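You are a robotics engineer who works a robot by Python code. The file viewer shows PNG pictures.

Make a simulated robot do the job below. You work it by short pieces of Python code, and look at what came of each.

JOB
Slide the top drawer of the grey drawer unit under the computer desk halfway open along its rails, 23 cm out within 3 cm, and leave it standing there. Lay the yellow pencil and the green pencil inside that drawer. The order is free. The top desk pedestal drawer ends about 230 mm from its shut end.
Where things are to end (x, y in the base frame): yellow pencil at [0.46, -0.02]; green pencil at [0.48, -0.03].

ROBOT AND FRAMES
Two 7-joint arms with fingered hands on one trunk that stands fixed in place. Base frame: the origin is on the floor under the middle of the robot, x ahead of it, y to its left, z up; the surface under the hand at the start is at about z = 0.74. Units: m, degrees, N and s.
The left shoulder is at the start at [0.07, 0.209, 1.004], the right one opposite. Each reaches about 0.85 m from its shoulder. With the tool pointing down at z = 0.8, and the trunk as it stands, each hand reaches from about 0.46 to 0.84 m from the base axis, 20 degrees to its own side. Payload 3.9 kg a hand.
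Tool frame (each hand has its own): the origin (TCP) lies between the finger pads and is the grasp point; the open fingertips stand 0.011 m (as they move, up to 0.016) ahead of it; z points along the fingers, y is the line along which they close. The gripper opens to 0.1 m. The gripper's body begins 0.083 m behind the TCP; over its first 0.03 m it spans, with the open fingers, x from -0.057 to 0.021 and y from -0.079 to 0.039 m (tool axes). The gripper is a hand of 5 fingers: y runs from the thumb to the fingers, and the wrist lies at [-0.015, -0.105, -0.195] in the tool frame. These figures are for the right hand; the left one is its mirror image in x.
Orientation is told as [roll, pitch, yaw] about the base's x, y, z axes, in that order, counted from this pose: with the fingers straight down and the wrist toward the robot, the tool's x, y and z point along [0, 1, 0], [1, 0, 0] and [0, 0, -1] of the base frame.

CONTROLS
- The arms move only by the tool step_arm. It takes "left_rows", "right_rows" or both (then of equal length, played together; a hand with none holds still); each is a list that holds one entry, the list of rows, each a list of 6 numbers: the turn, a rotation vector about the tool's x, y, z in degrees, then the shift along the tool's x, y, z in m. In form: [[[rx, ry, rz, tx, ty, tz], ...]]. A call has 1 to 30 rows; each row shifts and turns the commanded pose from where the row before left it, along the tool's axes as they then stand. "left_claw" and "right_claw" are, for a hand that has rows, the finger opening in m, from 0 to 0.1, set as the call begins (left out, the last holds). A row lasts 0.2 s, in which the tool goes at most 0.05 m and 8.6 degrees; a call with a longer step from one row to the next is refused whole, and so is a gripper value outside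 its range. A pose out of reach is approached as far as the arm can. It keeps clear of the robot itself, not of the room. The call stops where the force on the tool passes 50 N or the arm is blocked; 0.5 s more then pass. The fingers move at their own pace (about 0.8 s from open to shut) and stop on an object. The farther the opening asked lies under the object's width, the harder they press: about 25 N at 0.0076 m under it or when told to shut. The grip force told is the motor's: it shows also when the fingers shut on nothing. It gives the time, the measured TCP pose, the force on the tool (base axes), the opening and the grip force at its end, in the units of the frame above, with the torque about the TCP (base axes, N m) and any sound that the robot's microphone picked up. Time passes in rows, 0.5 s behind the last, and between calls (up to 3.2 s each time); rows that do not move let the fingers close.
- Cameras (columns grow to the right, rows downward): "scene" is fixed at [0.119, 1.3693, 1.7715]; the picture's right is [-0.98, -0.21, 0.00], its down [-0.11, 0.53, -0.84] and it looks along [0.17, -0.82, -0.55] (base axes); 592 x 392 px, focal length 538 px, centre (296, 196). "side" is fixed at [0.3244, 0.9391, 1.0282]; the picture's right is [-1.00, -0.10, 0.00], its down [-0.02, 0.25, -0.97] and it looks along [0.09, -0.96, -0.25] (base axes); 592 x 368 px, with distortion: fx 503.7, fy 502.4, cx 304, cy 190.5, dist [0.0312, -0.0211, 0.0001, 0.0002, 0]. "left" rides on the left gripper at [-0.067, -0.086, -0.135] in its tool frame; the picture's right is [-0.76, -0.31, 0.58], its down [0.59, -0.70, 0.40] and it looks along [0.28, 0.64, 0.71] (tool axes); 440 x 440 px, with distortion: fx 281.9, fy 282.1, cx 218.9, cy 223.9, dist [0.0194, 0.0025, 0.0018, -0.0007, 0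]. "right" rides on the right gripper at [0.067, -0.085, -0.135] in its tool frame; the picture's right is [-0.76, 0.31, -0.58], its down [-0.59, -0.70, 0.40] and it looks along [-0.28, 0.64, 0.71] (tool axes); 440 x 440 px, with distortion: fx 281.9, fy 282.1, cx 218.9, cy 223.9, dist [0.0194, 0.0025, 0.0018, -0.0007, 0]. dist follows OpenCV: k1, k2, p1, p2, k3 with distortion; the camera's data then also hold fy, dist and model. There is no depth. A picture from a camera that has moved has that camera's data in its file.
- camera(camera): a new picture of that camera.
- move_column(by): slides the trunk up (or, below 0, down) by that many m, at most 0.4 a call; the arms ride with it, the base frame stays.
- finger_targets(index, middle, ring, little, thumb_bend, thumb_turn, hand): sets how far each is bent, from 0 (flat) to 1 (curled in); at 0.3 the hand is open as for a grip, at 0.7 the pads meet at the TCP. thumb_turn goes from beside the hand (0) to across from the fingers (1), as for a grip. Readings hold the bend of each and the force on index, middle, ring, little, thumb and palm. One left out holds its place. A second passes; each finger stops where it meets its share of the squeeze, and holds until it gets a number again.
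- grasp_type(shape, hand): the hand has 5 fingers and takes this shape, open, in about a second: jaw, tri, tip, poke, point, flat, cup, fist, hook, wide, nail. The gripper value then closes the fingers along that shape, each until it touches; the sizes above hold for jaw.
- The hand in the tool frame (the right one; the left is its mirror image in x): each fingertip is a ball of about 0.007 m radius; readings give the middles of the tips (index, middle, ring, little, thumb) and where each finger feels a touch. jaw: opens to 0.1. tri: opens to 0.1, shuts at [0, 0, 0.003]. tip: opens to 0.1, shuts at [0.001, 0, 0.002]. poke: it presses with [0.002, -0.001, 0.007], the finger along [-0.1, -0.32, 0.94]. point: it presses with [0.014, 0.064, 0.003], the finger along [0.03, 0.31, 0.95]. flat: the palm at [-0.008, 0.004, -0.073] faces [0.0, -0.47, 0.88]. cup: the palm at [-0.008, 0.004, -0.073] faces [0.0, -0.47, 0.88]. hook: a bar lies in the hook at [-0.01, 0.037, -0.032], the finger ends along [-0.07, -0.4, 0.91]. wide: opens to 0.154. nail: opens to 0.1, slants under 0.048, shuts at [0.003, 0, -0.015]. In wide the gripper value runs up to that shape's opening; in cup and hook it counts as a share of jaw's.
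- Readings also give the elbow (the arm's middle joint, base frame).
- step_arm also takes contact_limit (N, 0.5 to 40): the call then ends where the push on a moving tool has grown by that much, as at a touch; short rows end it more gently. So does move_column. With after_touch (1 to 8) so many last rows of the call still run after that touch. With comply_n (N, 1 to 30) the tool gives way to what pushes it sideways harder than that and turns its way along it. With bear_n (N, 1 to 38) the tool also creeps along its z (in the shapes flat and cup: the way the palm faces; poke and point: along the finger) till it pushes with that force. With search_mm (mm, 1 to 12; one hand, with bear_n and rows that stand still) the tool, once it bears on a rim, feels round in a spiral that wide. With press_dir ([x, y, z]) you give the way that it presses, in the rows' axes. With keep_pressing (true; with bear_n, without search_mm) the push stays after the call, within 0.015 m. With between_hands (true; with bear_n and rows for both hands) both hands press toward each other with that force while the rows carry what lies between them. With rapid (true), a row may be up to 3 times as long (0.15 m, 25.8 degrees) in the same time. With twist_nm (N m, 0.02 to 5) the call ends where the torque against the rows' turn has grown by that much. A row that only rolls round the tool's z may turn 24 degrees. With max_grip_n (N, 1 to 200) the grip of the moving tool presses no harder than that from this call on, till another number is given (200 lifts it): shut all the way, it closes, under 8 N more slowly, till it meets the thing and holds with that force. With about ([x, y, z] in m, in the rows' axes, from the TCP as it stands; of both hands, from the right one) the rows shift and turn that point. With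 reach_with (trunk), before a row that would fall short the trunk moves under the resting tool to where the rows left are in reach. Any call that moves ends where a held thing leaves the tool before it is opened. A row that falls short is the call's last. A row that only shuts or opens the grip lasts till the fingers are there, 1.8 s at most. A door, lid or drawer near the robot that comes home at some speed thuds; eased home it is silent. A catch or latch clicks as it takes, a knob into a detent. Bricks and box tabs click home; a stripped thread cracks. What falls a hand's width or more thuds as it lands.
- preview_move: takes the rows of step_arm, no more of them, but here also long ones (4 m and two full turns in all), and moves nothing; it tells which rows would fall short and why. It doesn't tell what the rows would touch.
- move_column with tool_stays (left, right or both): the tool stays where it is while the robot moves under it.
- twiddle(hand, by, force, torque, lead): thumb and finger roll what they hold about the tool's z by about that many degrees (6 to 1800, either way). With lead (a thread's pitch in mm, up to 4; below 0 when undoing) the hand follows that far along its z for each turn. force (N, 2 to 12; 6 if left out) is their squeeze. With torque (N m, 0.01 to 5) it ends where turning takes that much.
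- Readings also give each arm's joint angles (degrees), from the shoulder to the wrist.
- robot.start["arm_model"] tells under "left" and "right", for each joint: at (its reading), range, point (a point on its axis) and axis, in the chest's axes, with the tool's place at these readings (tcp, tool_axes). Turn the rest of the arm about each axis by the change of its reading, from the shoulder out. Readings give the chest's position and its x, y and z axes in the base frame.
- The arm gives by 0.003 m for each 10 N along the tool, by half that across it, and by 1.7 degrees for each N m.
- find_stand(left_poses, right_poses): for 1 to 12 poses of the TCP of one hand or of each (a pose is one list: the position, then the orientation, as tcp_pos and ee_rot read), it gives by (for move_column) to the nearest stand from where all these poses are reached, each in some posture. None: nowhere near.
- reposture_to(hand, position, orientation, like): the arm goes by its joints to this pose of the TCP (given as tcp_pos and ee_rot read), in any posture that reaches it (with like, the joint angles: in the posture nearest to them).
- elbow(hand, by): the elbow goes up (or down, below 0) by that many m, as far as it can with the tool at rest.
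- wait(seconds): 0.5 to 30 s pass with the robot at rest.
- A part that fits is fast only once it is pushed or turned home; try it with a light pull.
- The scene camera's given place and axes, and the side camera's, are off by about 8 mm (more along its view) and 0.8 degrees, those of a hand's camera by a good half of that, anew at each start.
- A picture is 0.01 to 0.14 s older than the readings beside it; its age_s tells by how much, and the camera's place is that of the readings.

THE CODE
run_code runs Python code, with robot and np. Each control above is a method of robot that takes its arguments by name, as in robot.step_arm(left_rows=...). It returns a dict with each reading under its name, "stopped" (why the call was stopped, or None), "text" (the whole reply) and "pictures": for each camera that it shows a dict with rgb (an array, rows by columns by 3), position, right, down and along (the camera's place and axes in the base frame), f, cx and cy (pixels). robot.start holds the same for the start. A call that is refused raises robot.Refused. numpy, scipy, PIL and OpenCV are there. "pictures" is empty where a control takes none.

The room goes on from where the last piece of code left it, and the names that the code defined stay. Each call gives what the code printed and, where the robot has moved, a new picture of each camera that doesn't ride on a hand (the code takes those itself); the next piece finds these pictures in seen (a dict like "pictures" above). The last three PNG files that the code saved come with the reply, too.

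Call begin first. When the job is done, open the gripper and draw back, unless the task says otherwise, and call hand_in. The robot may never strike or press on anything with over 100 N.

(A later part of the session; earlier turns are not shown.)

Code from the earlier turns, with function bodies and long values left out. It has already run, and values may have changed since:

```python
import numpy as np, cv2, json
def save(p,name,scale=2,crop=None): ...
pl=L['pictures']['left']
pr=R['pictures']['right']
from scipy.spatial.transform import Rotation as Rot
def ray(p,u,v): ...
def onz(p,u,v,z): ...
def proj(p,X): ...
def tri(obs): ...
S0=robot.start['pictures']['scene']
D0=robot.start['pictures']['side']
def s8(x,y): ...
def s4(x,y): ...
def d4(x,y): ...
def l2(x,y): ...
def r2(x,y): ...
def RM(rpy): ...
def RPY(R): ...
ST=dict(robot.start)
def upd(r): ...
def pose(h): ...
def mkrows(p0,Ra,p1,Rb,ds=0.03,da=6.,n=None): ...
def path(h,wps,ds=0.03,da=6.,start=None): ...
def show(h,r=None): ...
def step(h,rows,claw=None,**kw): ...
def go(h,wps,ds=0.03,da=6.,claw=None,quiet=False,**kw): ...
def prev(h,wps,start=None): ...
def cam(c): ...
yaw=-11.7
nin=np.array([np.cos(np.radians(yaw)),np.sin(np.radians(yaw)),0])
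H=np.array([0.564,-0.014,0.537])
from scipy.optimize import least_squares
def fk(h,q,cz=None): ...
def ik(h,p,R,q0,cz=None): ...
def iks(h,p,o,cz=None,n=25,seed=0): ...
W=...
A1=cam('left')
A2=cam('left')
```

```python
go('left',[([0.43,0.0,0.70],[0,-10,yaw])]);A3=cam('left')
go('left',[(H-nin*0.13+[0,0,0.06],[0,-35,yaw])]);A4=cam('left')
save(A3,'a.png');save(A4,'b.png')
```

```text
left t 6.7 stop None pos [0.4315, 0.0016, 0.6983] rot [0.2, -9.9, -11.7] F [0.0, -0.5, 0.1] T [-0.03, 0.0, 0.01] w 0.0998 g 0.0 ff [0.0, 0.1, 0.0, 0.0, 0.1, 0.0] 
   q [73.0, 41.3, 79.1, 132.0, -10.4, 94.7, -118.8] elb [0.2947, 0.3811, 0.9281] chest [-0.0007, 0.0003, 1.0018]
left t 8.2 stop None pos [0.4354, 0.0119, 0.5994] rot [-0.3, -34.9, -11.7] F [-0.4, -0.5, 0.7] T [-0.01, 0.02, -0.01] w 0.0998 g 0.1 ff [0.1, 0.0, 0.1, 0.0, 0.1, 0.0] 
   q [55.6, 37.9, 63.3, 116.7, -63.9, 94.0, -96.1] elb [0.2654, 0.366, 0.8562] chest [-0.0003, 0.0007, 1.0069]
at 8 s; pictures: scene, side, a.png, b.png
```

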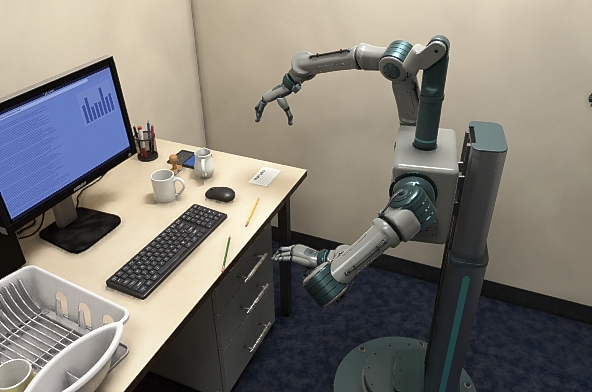

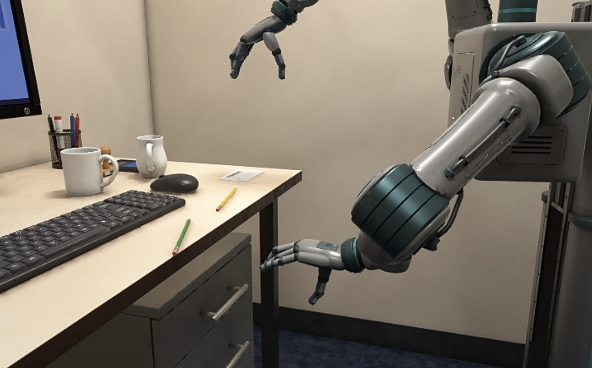

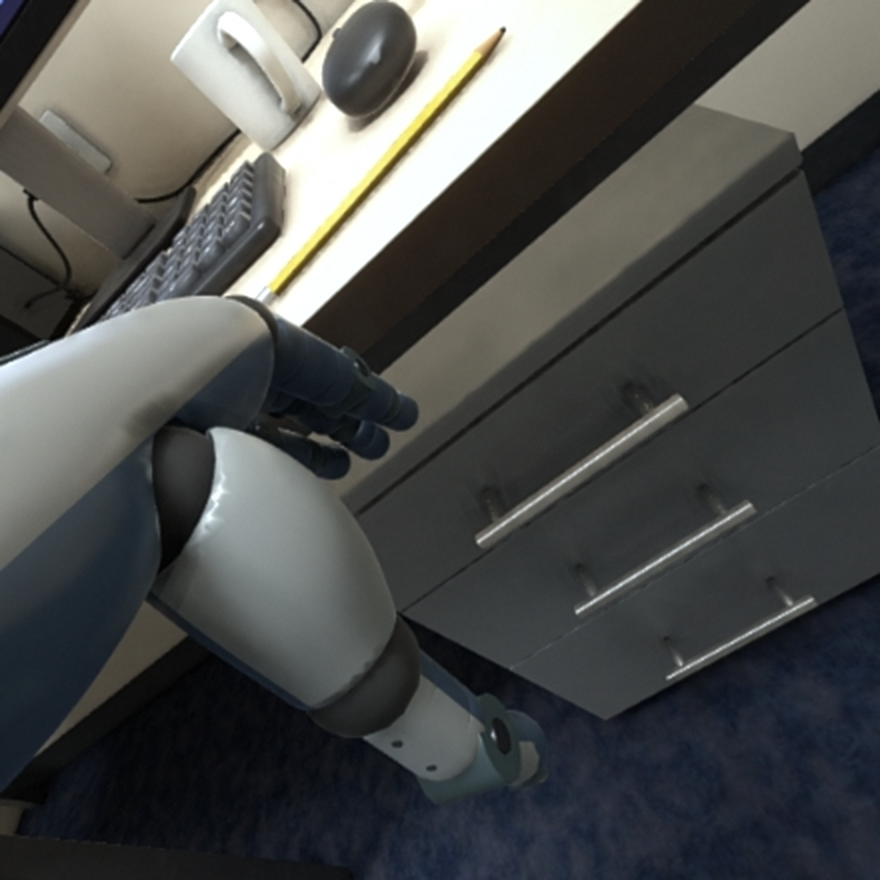

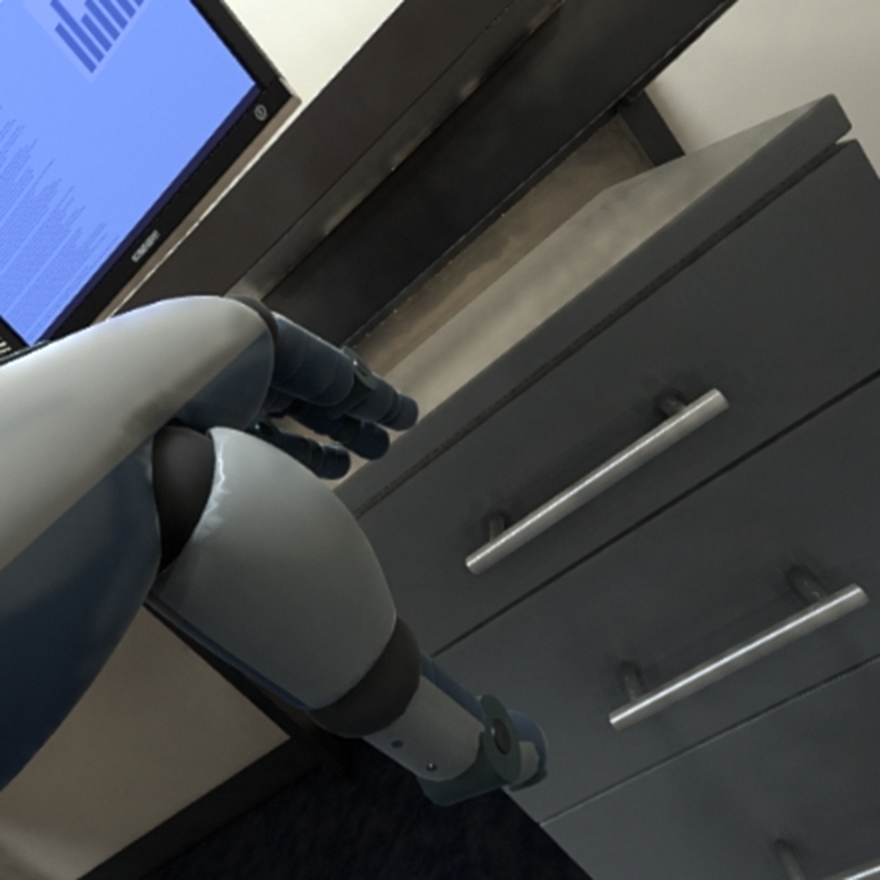

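```python
def corr(p,c):
    q=dict(p);B=np.array([p['right'],p['down'],p['along']]).T
    B2=B@Rot.from_rotvec(np.radians(c[:3])).as_matrix()
    q['right'],q['down'],q['along']=B2.T;q['position']=np.array(p['position'])+B@np.array(c[3:6])/1000
    return q
OBS=[]
def add(p,kind,s,d,off=(0,0)):
    for k,(x,y) in d.items(): OBS.append((p,kind,k,off[0]+x/s-.5,off[1]+y/s-.5))
add(pl,'left',2,dict(ge=(623,601),gt=(834,413),cbl=(804,623)))
add(A1,'left',2,dict(gt=(499,449),ye=(623,402),h1l=(693,543),h2l=(733,586),h3l=(767,624),cbl=(686,655)))
add(A2,'left',2,dict(yt=(612,184),ge=(144,683),h1l=(535,545),h1r=(708,434),h2l=(599,584),h2r=(743,499),h3l=(657,623),h3r=(775,557),cbl=(597,654)))
add(A3,'left',2,dict(yt=(504,29),h1l=(479,543),h1r=(686,402),h2l=(577,612),h2r=(753,508),h3l=(668,678),h3r=(814,600),cbl=(607,719),dtr=(803,170)))
add(A4,'left',2,dict(h1l=(470,567),h1r=(724,398),h2l=(613,722),h2r=(864,594),dtr=(856,140)))
add(pr,'right',2,dict(yt=(91,535)))
add(S0,'scene',8,dict(h1l=(365,410),h1r=(530,188),ge=(180,330),gt=(240,45),h2l=(380,662),h2r=(542,432),h3l=(404,975),h3r=(560,738)),(200,230))
add(S0,'scene',4,dict(yt=(555,312),ye=(505,425)),(120,120))
add(D0,'side',4,dict(h1l=(415,675),h1r=(547,541),ge=(259,412),gt=(319,273),yt=(504,152),ye=(430,240),h2r=(552,769),dtr=(564,374)),(110,150))
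def BA():
    names=sorted({o[2] for o in OBS});kinds=['left','right','scene','side']
    X0=np.array([tri([(o[0],o[3],o[4]) for o in OBS if o[2]==n])[0] for n in names])
    sig={'left':[.3]*3+[3]*3,'right':[.3]*3+[3]*3,'scene':[.6]*3+[7]*3,'side':[.6]*3+[7]*3}
    def f(v):
        C=dict(zip(kinds,v[:24].reshape(4,6)));X=dict(zip(names,v[24:].reshape(-1,3)))
        r=[(proj(corr(p,C[k]),X[n])[0]-[u,w])/0.7 for p,k,n,u,w in OBS]
        return np.r_[np.concatenate(r),np.concatenate([C[k]/sig[k] for k in kinds])]
    s=least_squares(f,np.r_[np.zeros(24),X0.ravel()],loss='soft_l1',x_scale='jac')
    C=dict(zip(kinds,s.x[:24].reshape(4,6)));X=dict(zip(names,s.x[24:].reshape(-1,3)))
    res=s.fun[:2*len(OBS)].reshape(-1,2)*0.7
    print('rms',np.sqrt((res**2).mean()),'worst',[(OBS[i][1],OBS[i][2],np.round(res[i],1)) for i in np.argsort(-np.abs(res).max(1))[:4]])
    for k in C: print(k,C[k])
    for k in X: print(k,X[k])
    return C,X
C,X=BA()
for a in '123':
    d=X['h'+a+'l']-X['h'+a+'r'];print(np.linalg.norm(d),np.degrees(np.arctan2(-d[0],d[1])))
```

```text
rms 0.3362873536206266 worst [('left', 'h1r', array([-1.1, -0.2])), ('left', 'h1l', array([0.3, 0.8])), ('left', 'cbl', array([ 0.7, -0.3])), ('left', 'h2l', array([ 0.7, -0.2]))]
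left [-0.0788  0.4006 -0.0258  2.806   0.3279  3.8801]
right [ 0.0353  0.0415  0.0152  0.4665 -0.5345  0.3624]
scene [ 0.1478 -0.1102  0.4217 -1.7474 -4.6383 -2.8262]
side [-0.1226  0.0413 -0.3411  2.3323 -0.0932  2.8273]
cbl [0.656  0.1448 0.0396]
dtr [ 0.5741 -0.2601  0.5716]
ge [0.5857 0.2415 0.742 ]
gt [0.6169 0.0725 0.7422]
h1l [0.5927 0.0332 0.5167]
h1r [ 0.5581 -0.1307  0.5152]
h2l [0.5932 0.0326 0.3678]
h2r [ 0.5583 -0.1302  0.3664]
h3l [0.5933 0.0328 0.1584]
h3r [ 0.5578 -0.1305  0.1595]
ye [0.5817 0.0135 0.7421]
yt [ 0.5854 -0.1607  0.7407]
0.1674732913187522 -11.904734649484288
0.16655721084706102 -12.102950415179752
0.16708046402092605 -12.29200155403588
at 8 s; pictures: none, as the robot has not moved
```

```python
yaw=-12.0
nin=np.array([np.cos(np.radians(yaw)),np.sin(np.radians(yaw)),0]); tl=np.array([-nin[1],nin[0],0])
H=(X['h1l']+X['h1r'])/2
og=[0,-55,yaw];Rg=RM(og)
go('left',[(H-nin*0.12+[0,0,0.13],[0,-45,yaw])],claw=0.04)
upd(robot.move_column(by=-0.08));show('left')
prev('left',[(H-Rg[:,2]*0.045,og),(H,og),(H-nin*0.23,og),(H-nin*0.23-Rg[:,2]*0.05,og)])
go('left',[(H-Rg[:,2]*0.045,og)],ds=0.02,contact_limit=8)
A5=cam('left');save(A5,'a.png');save(cam('side'),'b.png',4,(140,200,360,368))
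print(proj(corr(A5,C['left']),np.array([X['h1l'],X['h1r']]))*2+1)
```

```text
left t 9.3 stop None pos [0.4578, -0.0242, 0.6461] rot [0.2, -45.0, -12.4] F [-1.0, 0.4, -0.5] T [0.0, 0.03, -0.03] w 0.0505 g 5.9 ff [0.0, 0.0, 0.0, 0.0, 0.0, 0.0] 
   q [56.1, 32.9, 65.9, 115.3, -72.3, 100.5, -100.9] elb [0.2752, 0.3416, 0.8538] chest [-0.0011, -0.0005, 1.0037]
left t 11.0 stop None pos [0.4568, -0.0236, 0.5672] rot [0.1, -45.0, -12.1] F [-0.2, -1.0, -0.4] T [-0.03, -0.05, 0.01] w 0.0408 g 0.1 ff [0.0, 0.0, 0.0, 0.2, 0.0, 0.0] 
   q [55.3, 33.3, 66.7, 115.4, -72.4, 99.9, -101.1] elb [0.275, 0.343, 0.7684] chest [-0.0005, -0.0002, 0.9237]
6 every row is in reach
left fingertips at the last pose, as now bent (base frame): [[0.328, -0.002, 0.563], [0.331, 0.015, 0.563], [0.333, 0.031, 0.566], [0.326, 0.048, 0.574], [0.297, 0.011, 0.519]]
left t 14.9 stop None pos [0.5389, -0.0426, 0.5412] rot [-0.3, -55.0, -11.8] F [0.3, -0.3, -0.3] T [0.04, 0.02, 0.0] w 0.0408 g 0.0 ff [0.0, 0.0, 0.0, 0.0, 0.0, 0.1] 
   q [55.1, 22.9, 66.8, 91.7, -76.7, 93.3, -85.7] elb [0.2896, 0.2938, 0.7531] chest [-0.0002, -0.0003, 0.9232]
[[324.877  704.3325]
 [710.3102 458.0204]]
at 15 s; pictures: scene, side, a.png, b.png
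```

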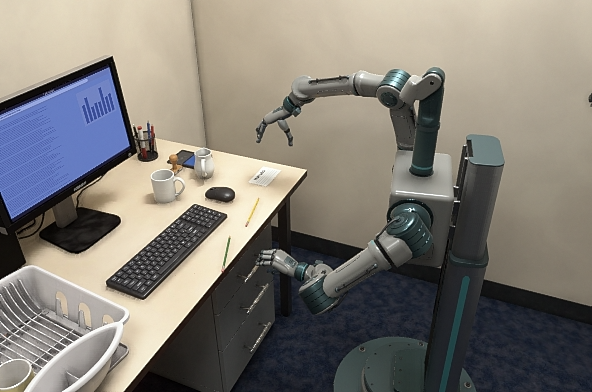

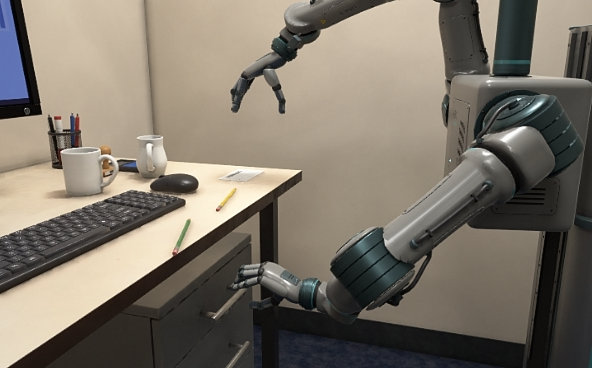

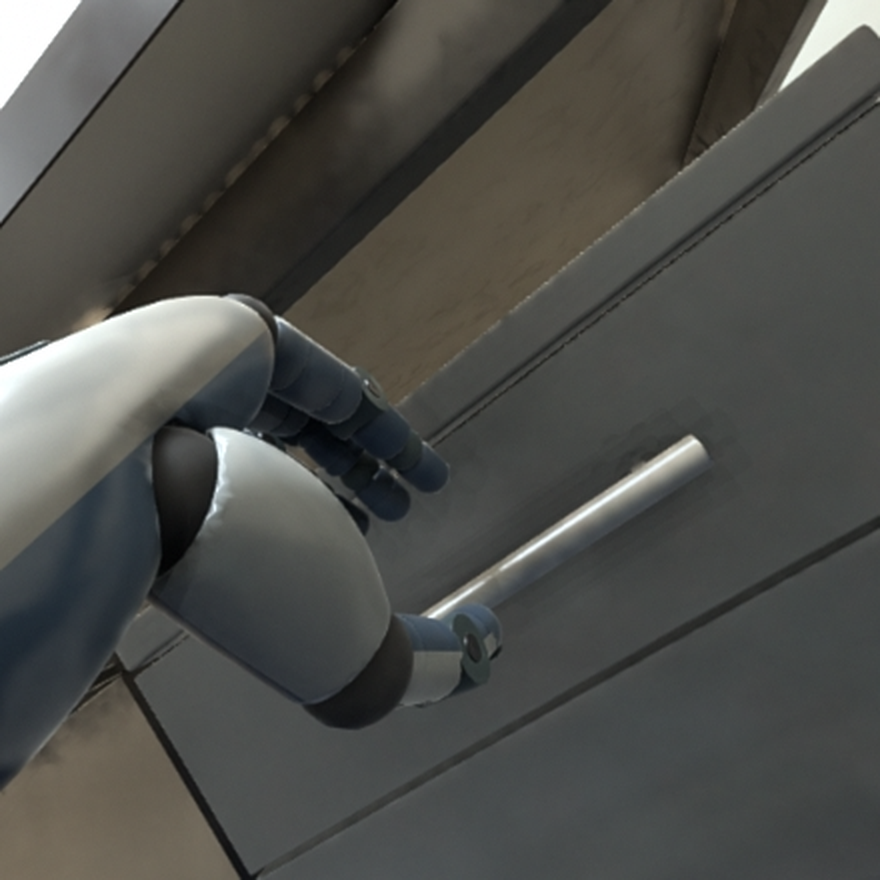

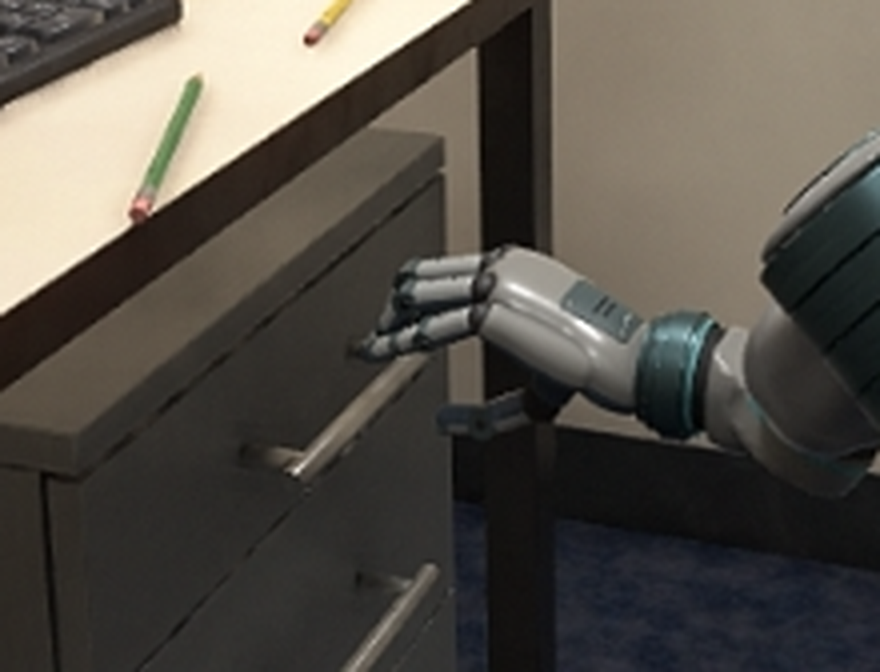

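```python
add(A5,'left',2,dict(h1r=(702,450)))
C,X=BA()
H=(X['h1l']+X['h1r'])/2;print(H)
go('left',[(H+Rg[:,2]*0.003,og)],ds=0.01,contact_limit=5)
print(ST['left_fingertips'])
A6=cam('left');save(A6,'a.png');save(cam('side'),'b.png',4,(140,200,360,368))
```

```text
rms 0.40823011634360296 worst [('left', 'h1r', array([-1.4, -0.2])), ('left', 'h1r', array([-1. , -1.2])), ('left', 'h1l', array([ 0.2, -0.9])), ('left', 'h1l', array([0.4, 0.8]))]
left [-0.0399  0.3394 -0.0219  3.5352  1.4656  2.8917]
right [ 0.0004  0.0088 -0.0011  0.106   0.0035  0.0642]
scene [ 0.1355 -0.09    0.4851 -1.0119 -4.606  -3.2256]
side [-0.1387  0.0449 -0.3686  3.4739 -0.4521  2.6821]
cbl [0.6556 0.1454 0.0392]
dtr [ 0.5732 -0.2601  0.5709]
ge [0.5844 0.2417 0.7422]
gt [0.6156 0.0727 0.7423]
h1l [0.5916 0.0334 0.5164]
h1r [ 0.5554 -0.1296  0.5172]
h2l [0.5924 0.033  0.3672]
h2r [ 0.557  -0.1299  0.3662]
h3l [0.5926 0.0332 0.1584]
h3r [ 0.5569 -0.13    0.1595]
ye [0.5803 0.0138 0.7422]
yt [ 0.5843 -0.1606  0.7404]
[ 0.5735 -0.0481  0.5168]
left t 17.1 stop None pos [0.5765, -0.0456, 0.5159] rot [0.5, -54.9, -12.4] F [0.2, -0.1, -0.5] T [-0.02, -0.02, 0.02] w 0.0408 g 0.0 ff [0.0, 0.0, 0.0, 0.0, 0.0, 0.0] 
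   q [55.1, 17.8, 66.1, 79.6, -73.6, 87.5, -77.7] elb [0.296, 0.2732, 0.7512] chest [-0.0003, -0.0002, 0.9232]
[[-0.0062, 0.0269, 0.0045], [0.0105, 0.0276, 0.0038], [0.0269, 0.028, 0.0015], [0.0414, 0.0289, -0.0119], [0.0002, -0.0272, 0.003]]
at 17 s; pictures: scene, side, a.png, b.png
```

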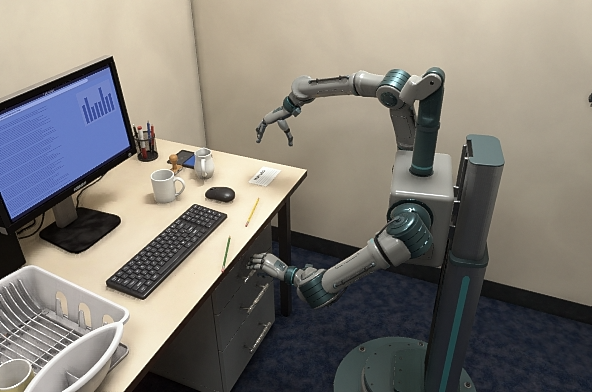

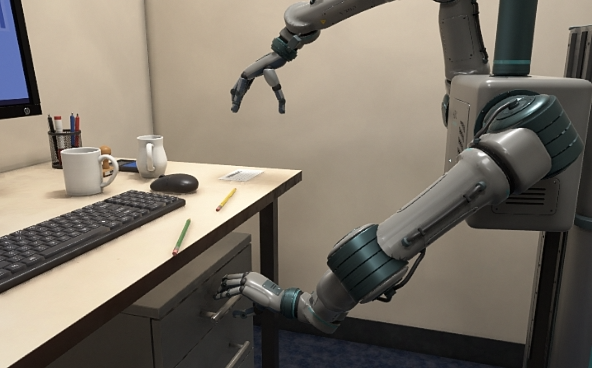

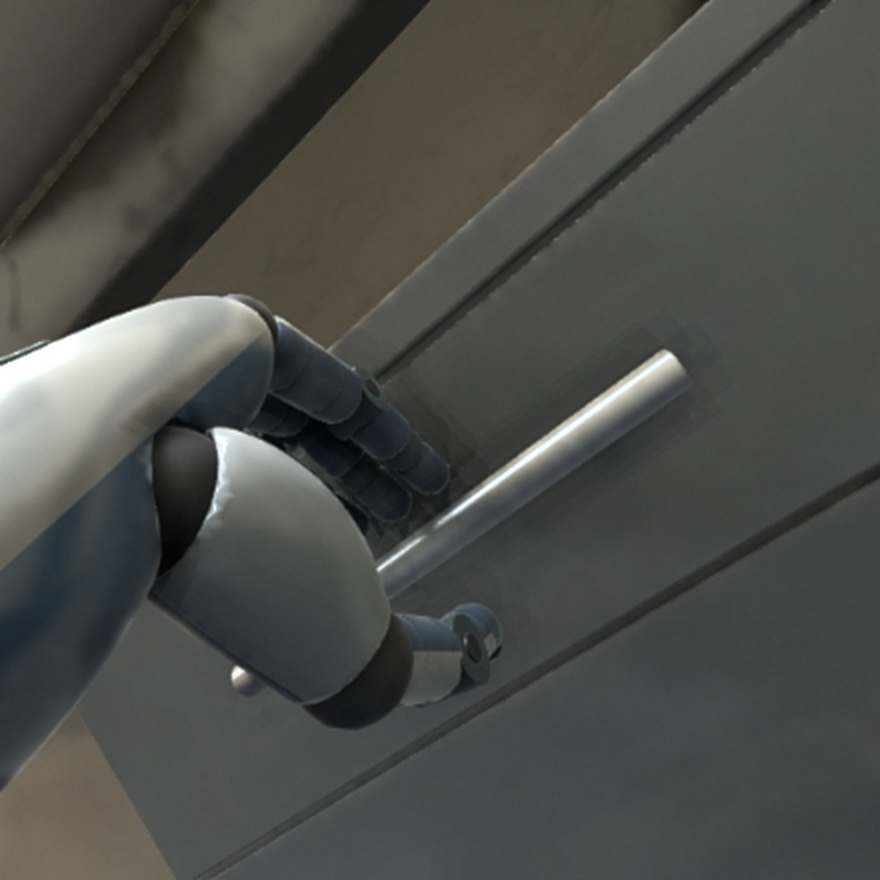

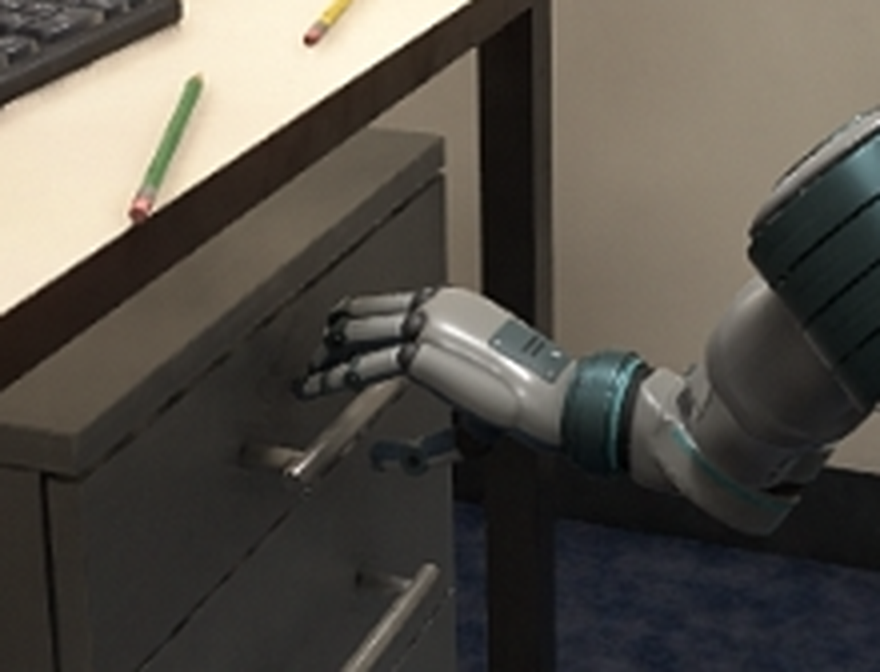

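```python
add(A6,'left',2,dict(h1r=(680,369),h1l=(243,682)))
C,X=BA()
H=(X['h1l']+X['h1r'])/2;p,R=pose('left');print(H,R.T@(H-p))
r=step('left',[[0]*6]*5,claw=0.0,comply_n=4);print(r['text'])
A7=cam('left');save(A7,'a.png');save(cam('side'),'b.png',4,(140,200,360,368))
```

```text
rms 0.4340028749191275 worst [('left', 'h1l', array([ 0. , -1.8])), ('left', 'h1r', array([-1.5, -0.1])), ('left', 'h1r', array([-1.2, -1. ])), ('left', 'yt', array([ 0.8, -0. ]))]
left [ 0.0337  0.2537 -0.031   2.9601  1.5348  1.7909]
right [ 0.0179  0.0119  0.0091  0.1248 -0.2801  0.1181]
scene [ 0.1035 -0.1051  0.5938 -0.5521 -6.0022 -3.9131]
side [-0.1849  0.0443 -0.2667  3.3838 -1.987   2.53  ]
cbl [0.6573 0.1461 0.0391]
dtr [ 0.5735 -0.2604  0.5716]
ge [0.5844 0.2422 0.7437]
gt [0.6157 0.0731 0.7435]
h1l [0.5919 0.0335 0.5182]
h1r [ 0.5564 -0.1294  0.5174]
h2l [0.5933 0.0335 0.3674]
h2r [ 0.5578 -0.1299  0.3663]
h3l [0.5938 0.0337 0.159 ]
h3r [ 0.5581 -0.1298  0.1597]
ye [0.5804 0.014  0.7433]
yt [ 0.5843 -0.1605  0.7417]
[ 0.5741 -0.048   0.5178] [-0.0028  0.0005 -0.0026]
time: 19.6
left_tcp_pos: [0.5775, -0.0453, 0.5134]
left_ee_rot: [0.7, -54.8, -12.9]
left_ft_force: [2.2, -0.1, 0.0]
left_mean force: [1.89, -0.62, 0.17]
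left_ft_torque: [0.06, 0.0, -0.08]
left_gripper_width: 0.0077
left_grasp_force: 25.3
left_shape: jaw
left_bend: [0.69, 0.69, 0.68, 0.7, 0.68, 1.0]
left_finger forces: [9.8, 5.7, 3.4, 0.0, 21.2, 0.1]
left_fingertips: [[-0.0053, 0.0102, 0.0028], [0.0128, 0.009, 0.0032], [0.0274, 0.0101, 0.0008], [0.042, 0.0094, -0.0115], [-0.0005, -0.0074, 0.0018]]
left_touch: [[-0.0054, 0.0068, -0.0031], [0.0122, 0.0068, -0.0002], [0.0272, 0.0061, -0.0014], -, [-0.0004, -0.0042, -0.0002]]
left_joint angles: [55.1, 17.7, 66.0, 79.3, -73.5, 87.2, -77.5]
left_elbow: [0.2939, 0.2703, 0.7499]
right_tcp_pos: [0.5466, -0.2578, 0.9151]
right_ee_rot: [0.0, 0.0, 0.0]
right_ft_force: [-0.3, -0.8, 0.8]
right_mean force: [0.1, 0.31, 0.11]
right_ft_torque: [-0.03, 0.0, 0.0]
right_gripper_width: 0.1
right_grasp_force: 0.0
right_shape: jaw
right_bend: [0.3, 0.3, 0.3, 0.3, 0.3, 0.98]
right_finger forces: [0.1, 0.0, 0.0, 0.1, 0.0, 0.0]
right_fingertips: [[0.0054, 0.0552, -0.0004], [-0.0119, 0.0563, 0.0045], [-0.0274, 0.0566, -0.0007], [-0.0434, 0.053, -0.0205], [0.0005, -0.0576, 0.0025]]
right_joint angles: [169.5, -18.7, -23.1, 107.0, 60.5, -47.8, -30.6]
right_elbow: [0.1446, -0.1251, 1.1903]
left joints allow a turn about the tool's z of: [180.0, -310.0]
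trunk travel left (down, up): [-0.565, 0.275]
chest position: [-0.0006, 0.0003, 0.9229]
chest axes: [[1.0, 0.0, -0.0007], [0.0, 1.0, 0.0001], [0.0007, -0.0001, 1.0]]
at 20 s; pictures: scene, side, a.png, b.png
```

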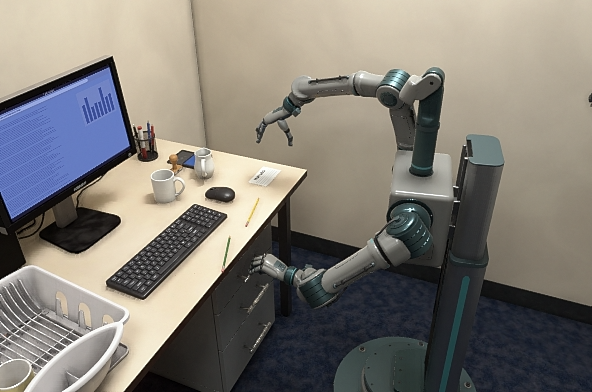

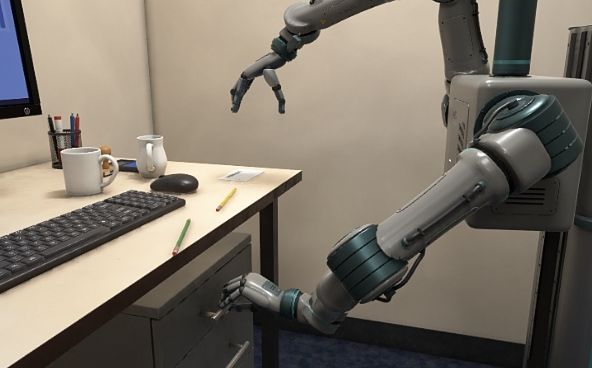

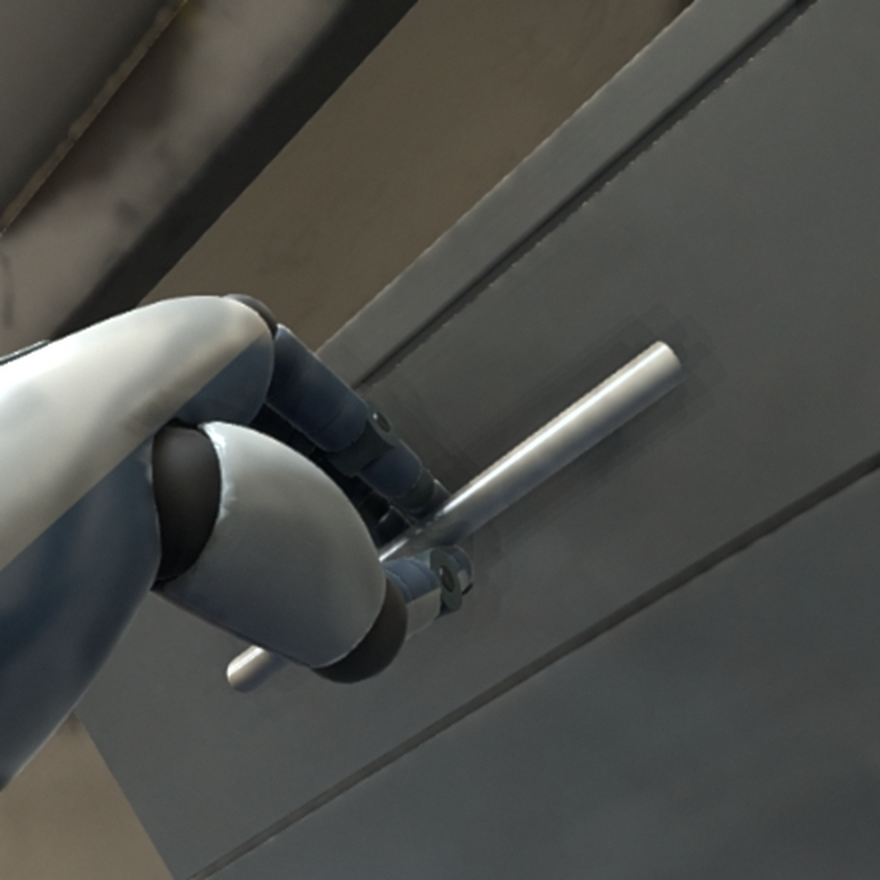

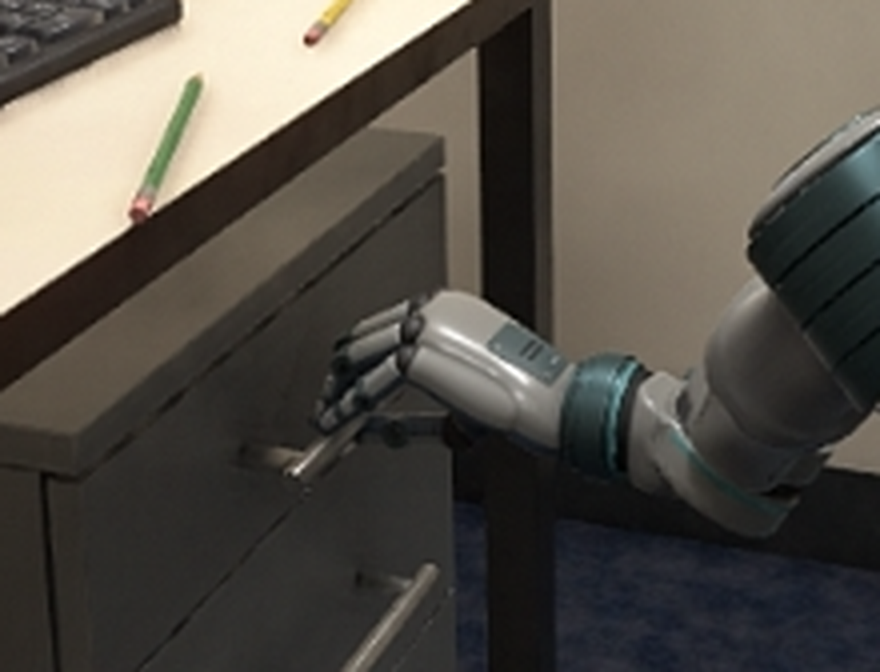

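```python
Pshut,Rshut=pose('left')
r=go('left',[(Pshut-nin*0.03,None)],ds=0.004,comply_n=6)
print(r['text'][:900]);p,R=pose('left');print('out',(Pshut-p)@nin,(p-Pshut)@tl)
A8=cam('left');save(A8,'a.png');save(cam('side'),'b.png',4,(140,200,360,368))
```

```text
left t 21.6 stop None pos [0.5483, -0.0389, 0.5138] rot [0.7, -54.8, -12.9] F [2.9, -1.2, 0.0] T [0.06, 0.0, -0.09] w 0.0064 g 25.7 ff [9.8, 5.5, 3.4, 0.0, 21.1, 0.0] 
   q [54.5, 20.2, 64.5, 84.9, -76.4, 92.1, -81.1] elb [0.2902, 0.2832, 0.7471] chest [-0.0006, 0.0003, 0.9229]
time: 21.6
left_tcp_pos: [0.5483, -0.0389, 0.5138]
left_ee_rot: [0.7, -54.8, -12.9]
left_ft_force: [2.9, -1.2, 0.0]
left_ft_torque: [0.06, 0.0, -0.09]
left_gripper_width: 0.0064
left_grasp_force: 25.7
left_shape: jaw
left_bend: [0.68, 0.69, 0.67, 0.7, 0.68, 1.0]
left_finger forces: [9.8, 5.5, 3.4, 0.0, 21.1, 0.0]
left_fingertips: [[-0.0053, 0.0102, 0.0028], [0.0128, 0.009, 0.0032], [0.0274, 0.0101, 0.0008], [0.042, 0.0094, -0.0115], [-0.0005, -0.0074, 0.0018]]
left_touch: [[-0.0058, 0.007, -0.0034], [0.0125, 0.0062, -0.0004], [0.0266, 0.005, -0.0007], -, [0.0003, -0.004, 0.0008]]
left_joint angles: [54.5, 20.2, 64.5, 84.9, -76.4, 92.1, -81.1]
left_elbow: [0.2902, 0.2832, 0.7471]
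right_tcp_pos: [0.5466, -0.2579, 0.9149]
right_ee_rot: [0.0, 0.0, 0.0]
right_ft_force: [0.0, 0.6, -1.5]
right_ft_torque: [-0.02, 0.01, -0.02]
right_gripper_width: 0.1
right_grasp_force: 0.1
right_shape: jaw
right
out 0.029892544762660792 0.00018912327281778594
at 22 s; pictures: scene, side, a.png, b.png
```

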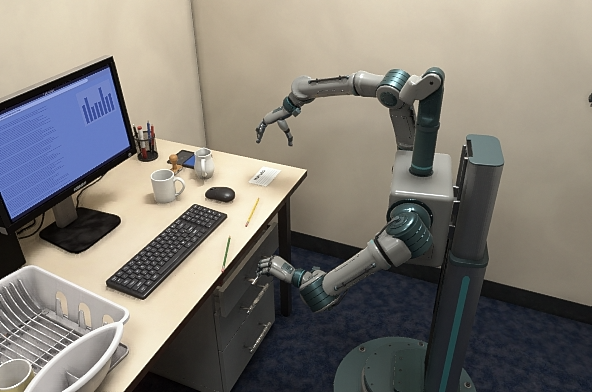

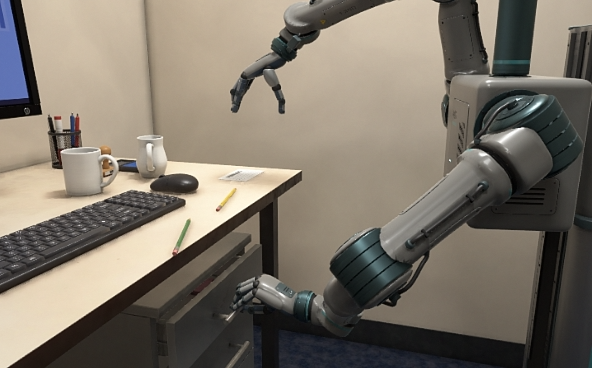

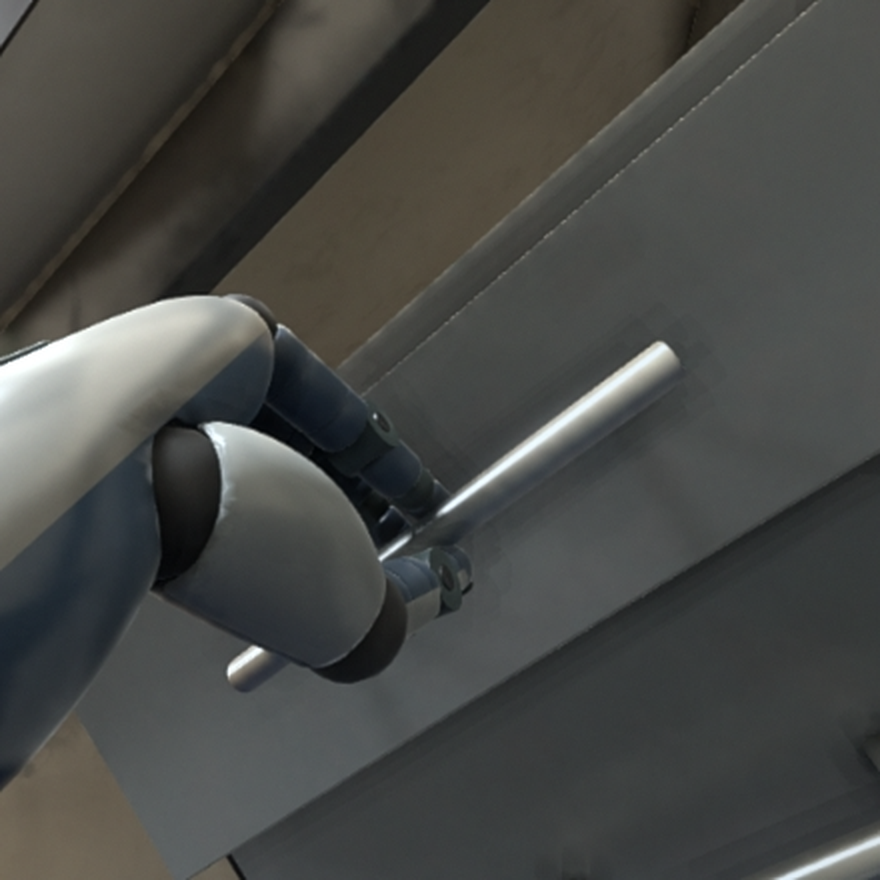

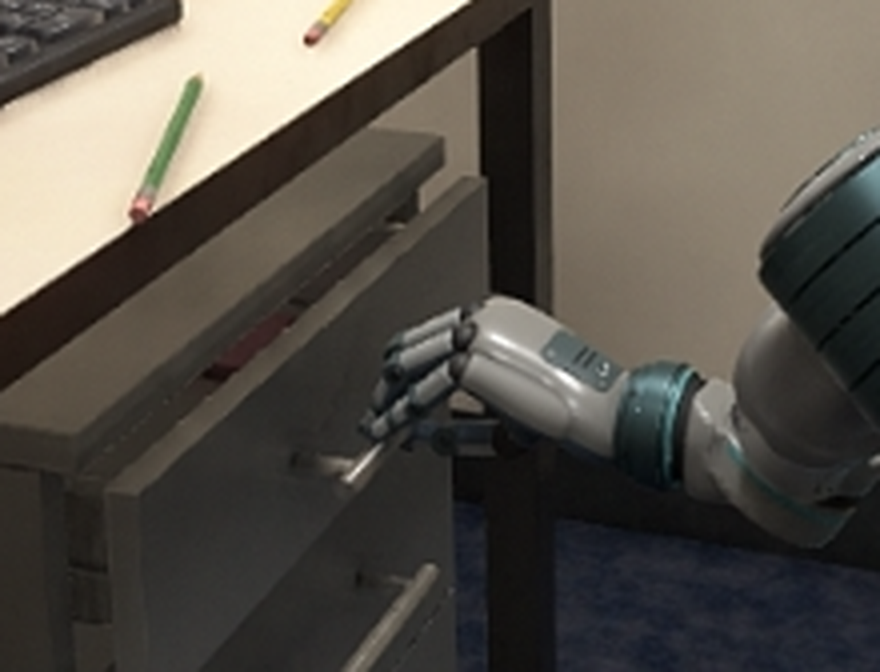

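```python
r=go('left',[(Pshut-nin*0.13,None)],ds=0.008,comply_n=6)
p,R=pose('left');print('out',(Pshut-p)@nin,(p-Pshut)@tl)
if not r['stopped']:
    r=go('left',[(p-nin*(0.232-(Pshut-p)@nin),None)],ds=0.007,comply_n=6)
    p,R=pose('left');print('out',(Pshut-p)@nin,(p-Pshut)@tl)
A9=cam('left');save(A9,'a.png');save(cam('side'),'b.png',3,(140,180,440,368));save(cam('scene'),'c.png',6,(200,200,360,350))
```

```text
left t 24.6 stop None pos [0.4493, -0.0194, 0.5123] rot [0.7, -54.9, -12.8] F [3.1, 0.4, 0.0] T [0.12, 0.0, -0.12] w 0.0064 g 24.5 ff [10.0, 5.3, 3.5, 0.3, 20.5, 0.1] 
   q [49.7, 26.5, 59.9, 99.6, -90.0, 107.9, -93.1] elb [0.2653, 0.3155, 0.7383] chest [-0.0006, 0.0004, 0.9229]
out 0.1307834352062539 -0.0013202559038311887
left t 28.1 stop None pos [0.3507, 0.0014, 0.5122] rot [0.9, -54.9, -12.7] F [3.0, 0.1, 0.4] T [0.14, -0.04, -0.09] w 0.006 g 24.9 ff [10.1, 4.9, 3.2, 1.4, 20.1, 0.1] 
   q [40.1, 31.5, 57.1, 108.2, -108.2, 120.2, -105.0] elb [0.2242, 0.338, 0.7151] chest [-0.0008, 0.0003, 0.923]
out 0.2315533518076165 -0.0014748785231990917
at 28 s; pictures: scene, side, a.png, b.png, c.png
```

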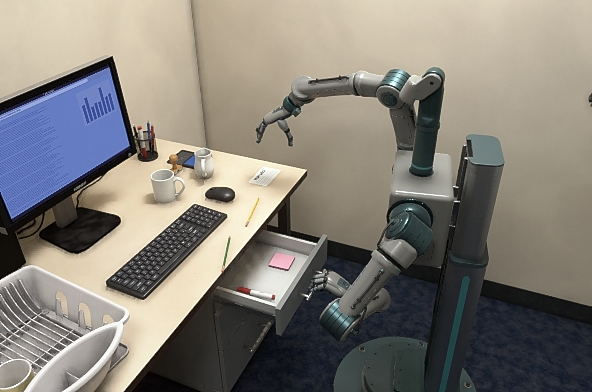

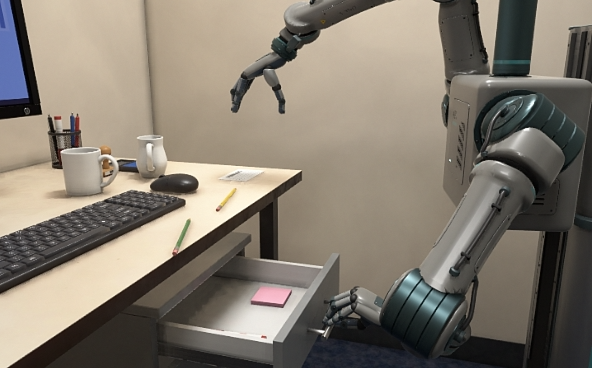

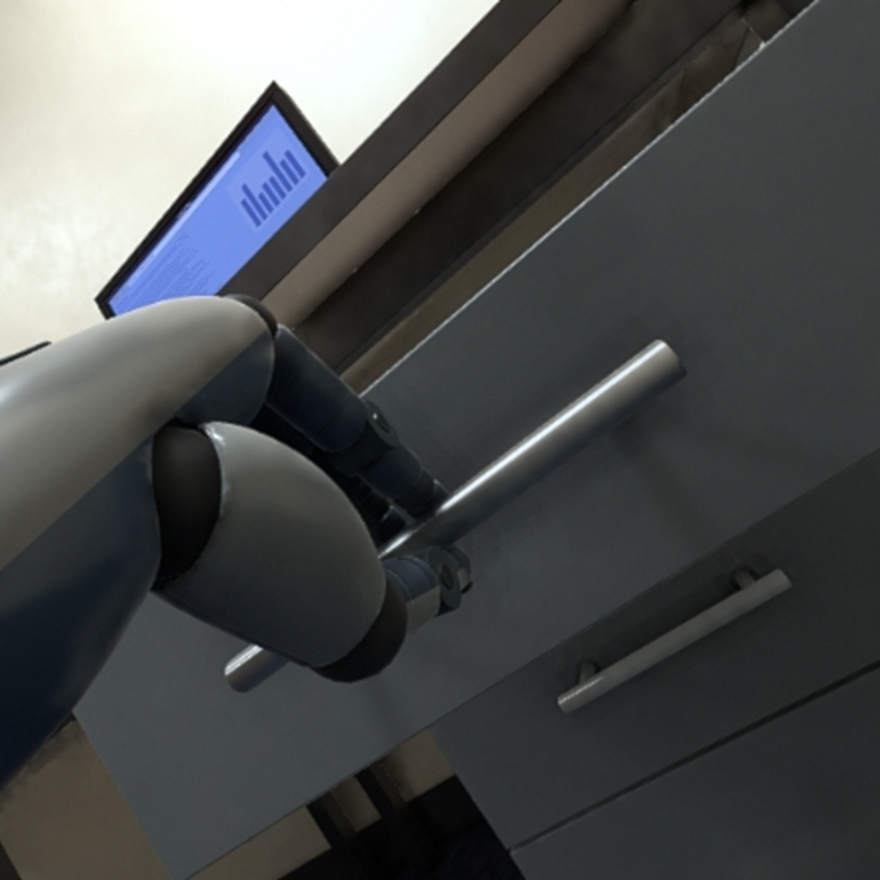

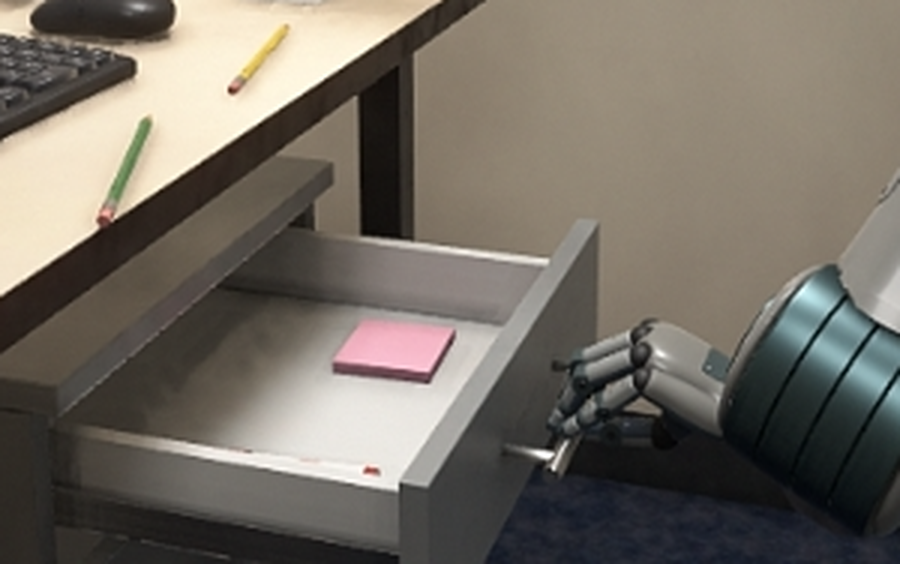

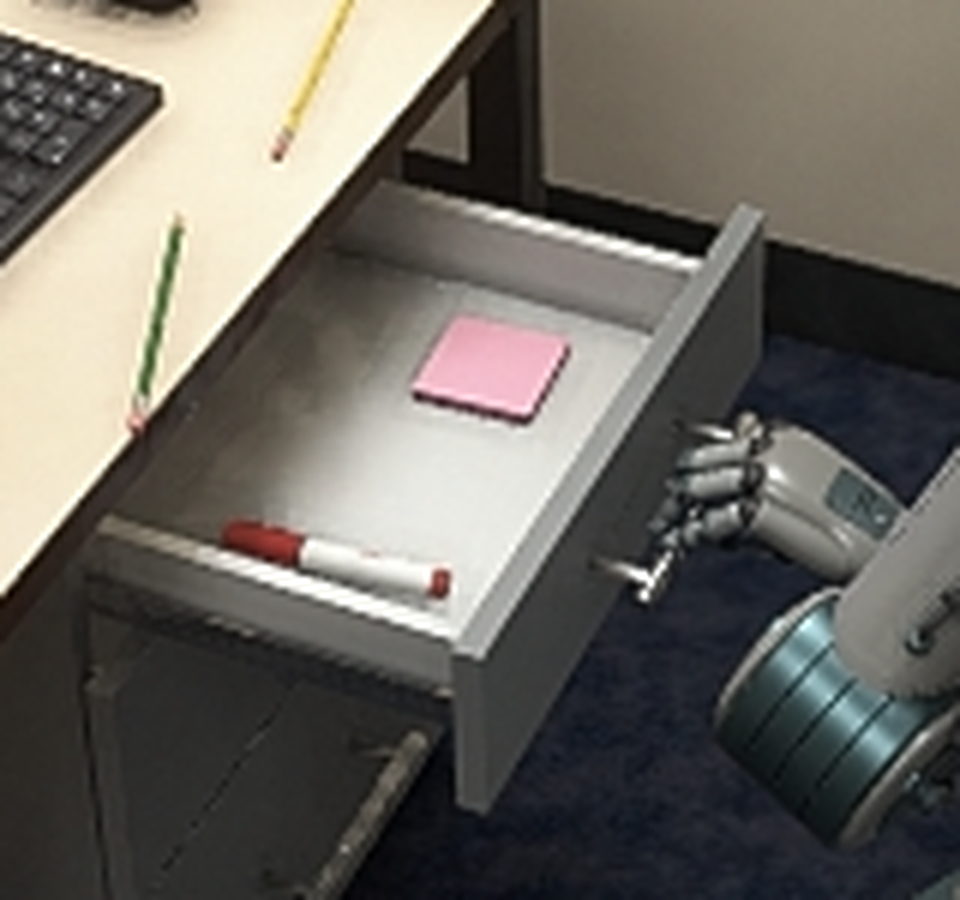

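```python
step('left',[[0]*6]*4,claw=0.04);show('left')
p,R=pose('left')
W=[(p-R[:,2]*0.045,None),(p-nin*0.045+[0,0,0.12],[0,-40,yaw]),([0.38,-0.02,0.69],[0,-10,yaw]),([0.42,-0.02,0.72],[0,0,yaw])]
prev('left',W)
go('left',W[:1],ds=0.01,contact_limit=4)
A10=cam('left');save(A10,'a.png')
```

```text
left t 29.9 stop None pos [0.349, 0.002, 0.5118] rot [0.4, -54.7, -12.4] F [0.0, 0.0, -0.1] T [-0.02, 0.0, 0.0] w 0.0405 g 0.0 ff [0.0, 0.0, 0.1, 0.0, 0.0, 0.0] 
   q [39.9, 31.5, 57.2, 108.3, -108.4, 120.5, -105.0] elb [0.2221, 0.3357, 0.7149] chest [-0.0011, 0.0004, 0.9229]
5 left hand would fall short: row 2, 3, 4, 5 (row 2: the arm would meet the robot's body; short by 0.006 m and 1.0 degrees; another posture of the arm reaches the last pose; with reach_with the robot looks for a place from which the rows are in reach)
left fingertips at the last pose, as now bent (base frame): [[0.444, -0.032, 0.718], [0.448, -0.015, 0.72], [0.452, 0.001, 0.723], [0.457, 0.016, 0.735], [0.392, -0.014, 0.719]]
left t 32.1 stop None pos [0.3148, 0.0106, 0.5388] rot [0.4, -54.7, -12.4] F [-0.2, 0.9, -0.1] T [0.0, 0.0, 0.0] w 0.0405 g 0.1 ff [0.0, 0.1, 0.1, 0.0, 0.1, 0.1] 
   q [36.5, 35.7, 57.4, 115.8, -115.6, 123.1, -112.0] elb [0.2047, 0.3556, 0.7136] chest [-0.0011, 0.0004, 0.9229]
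at 32 s; pictures: scene, side, a.png
```

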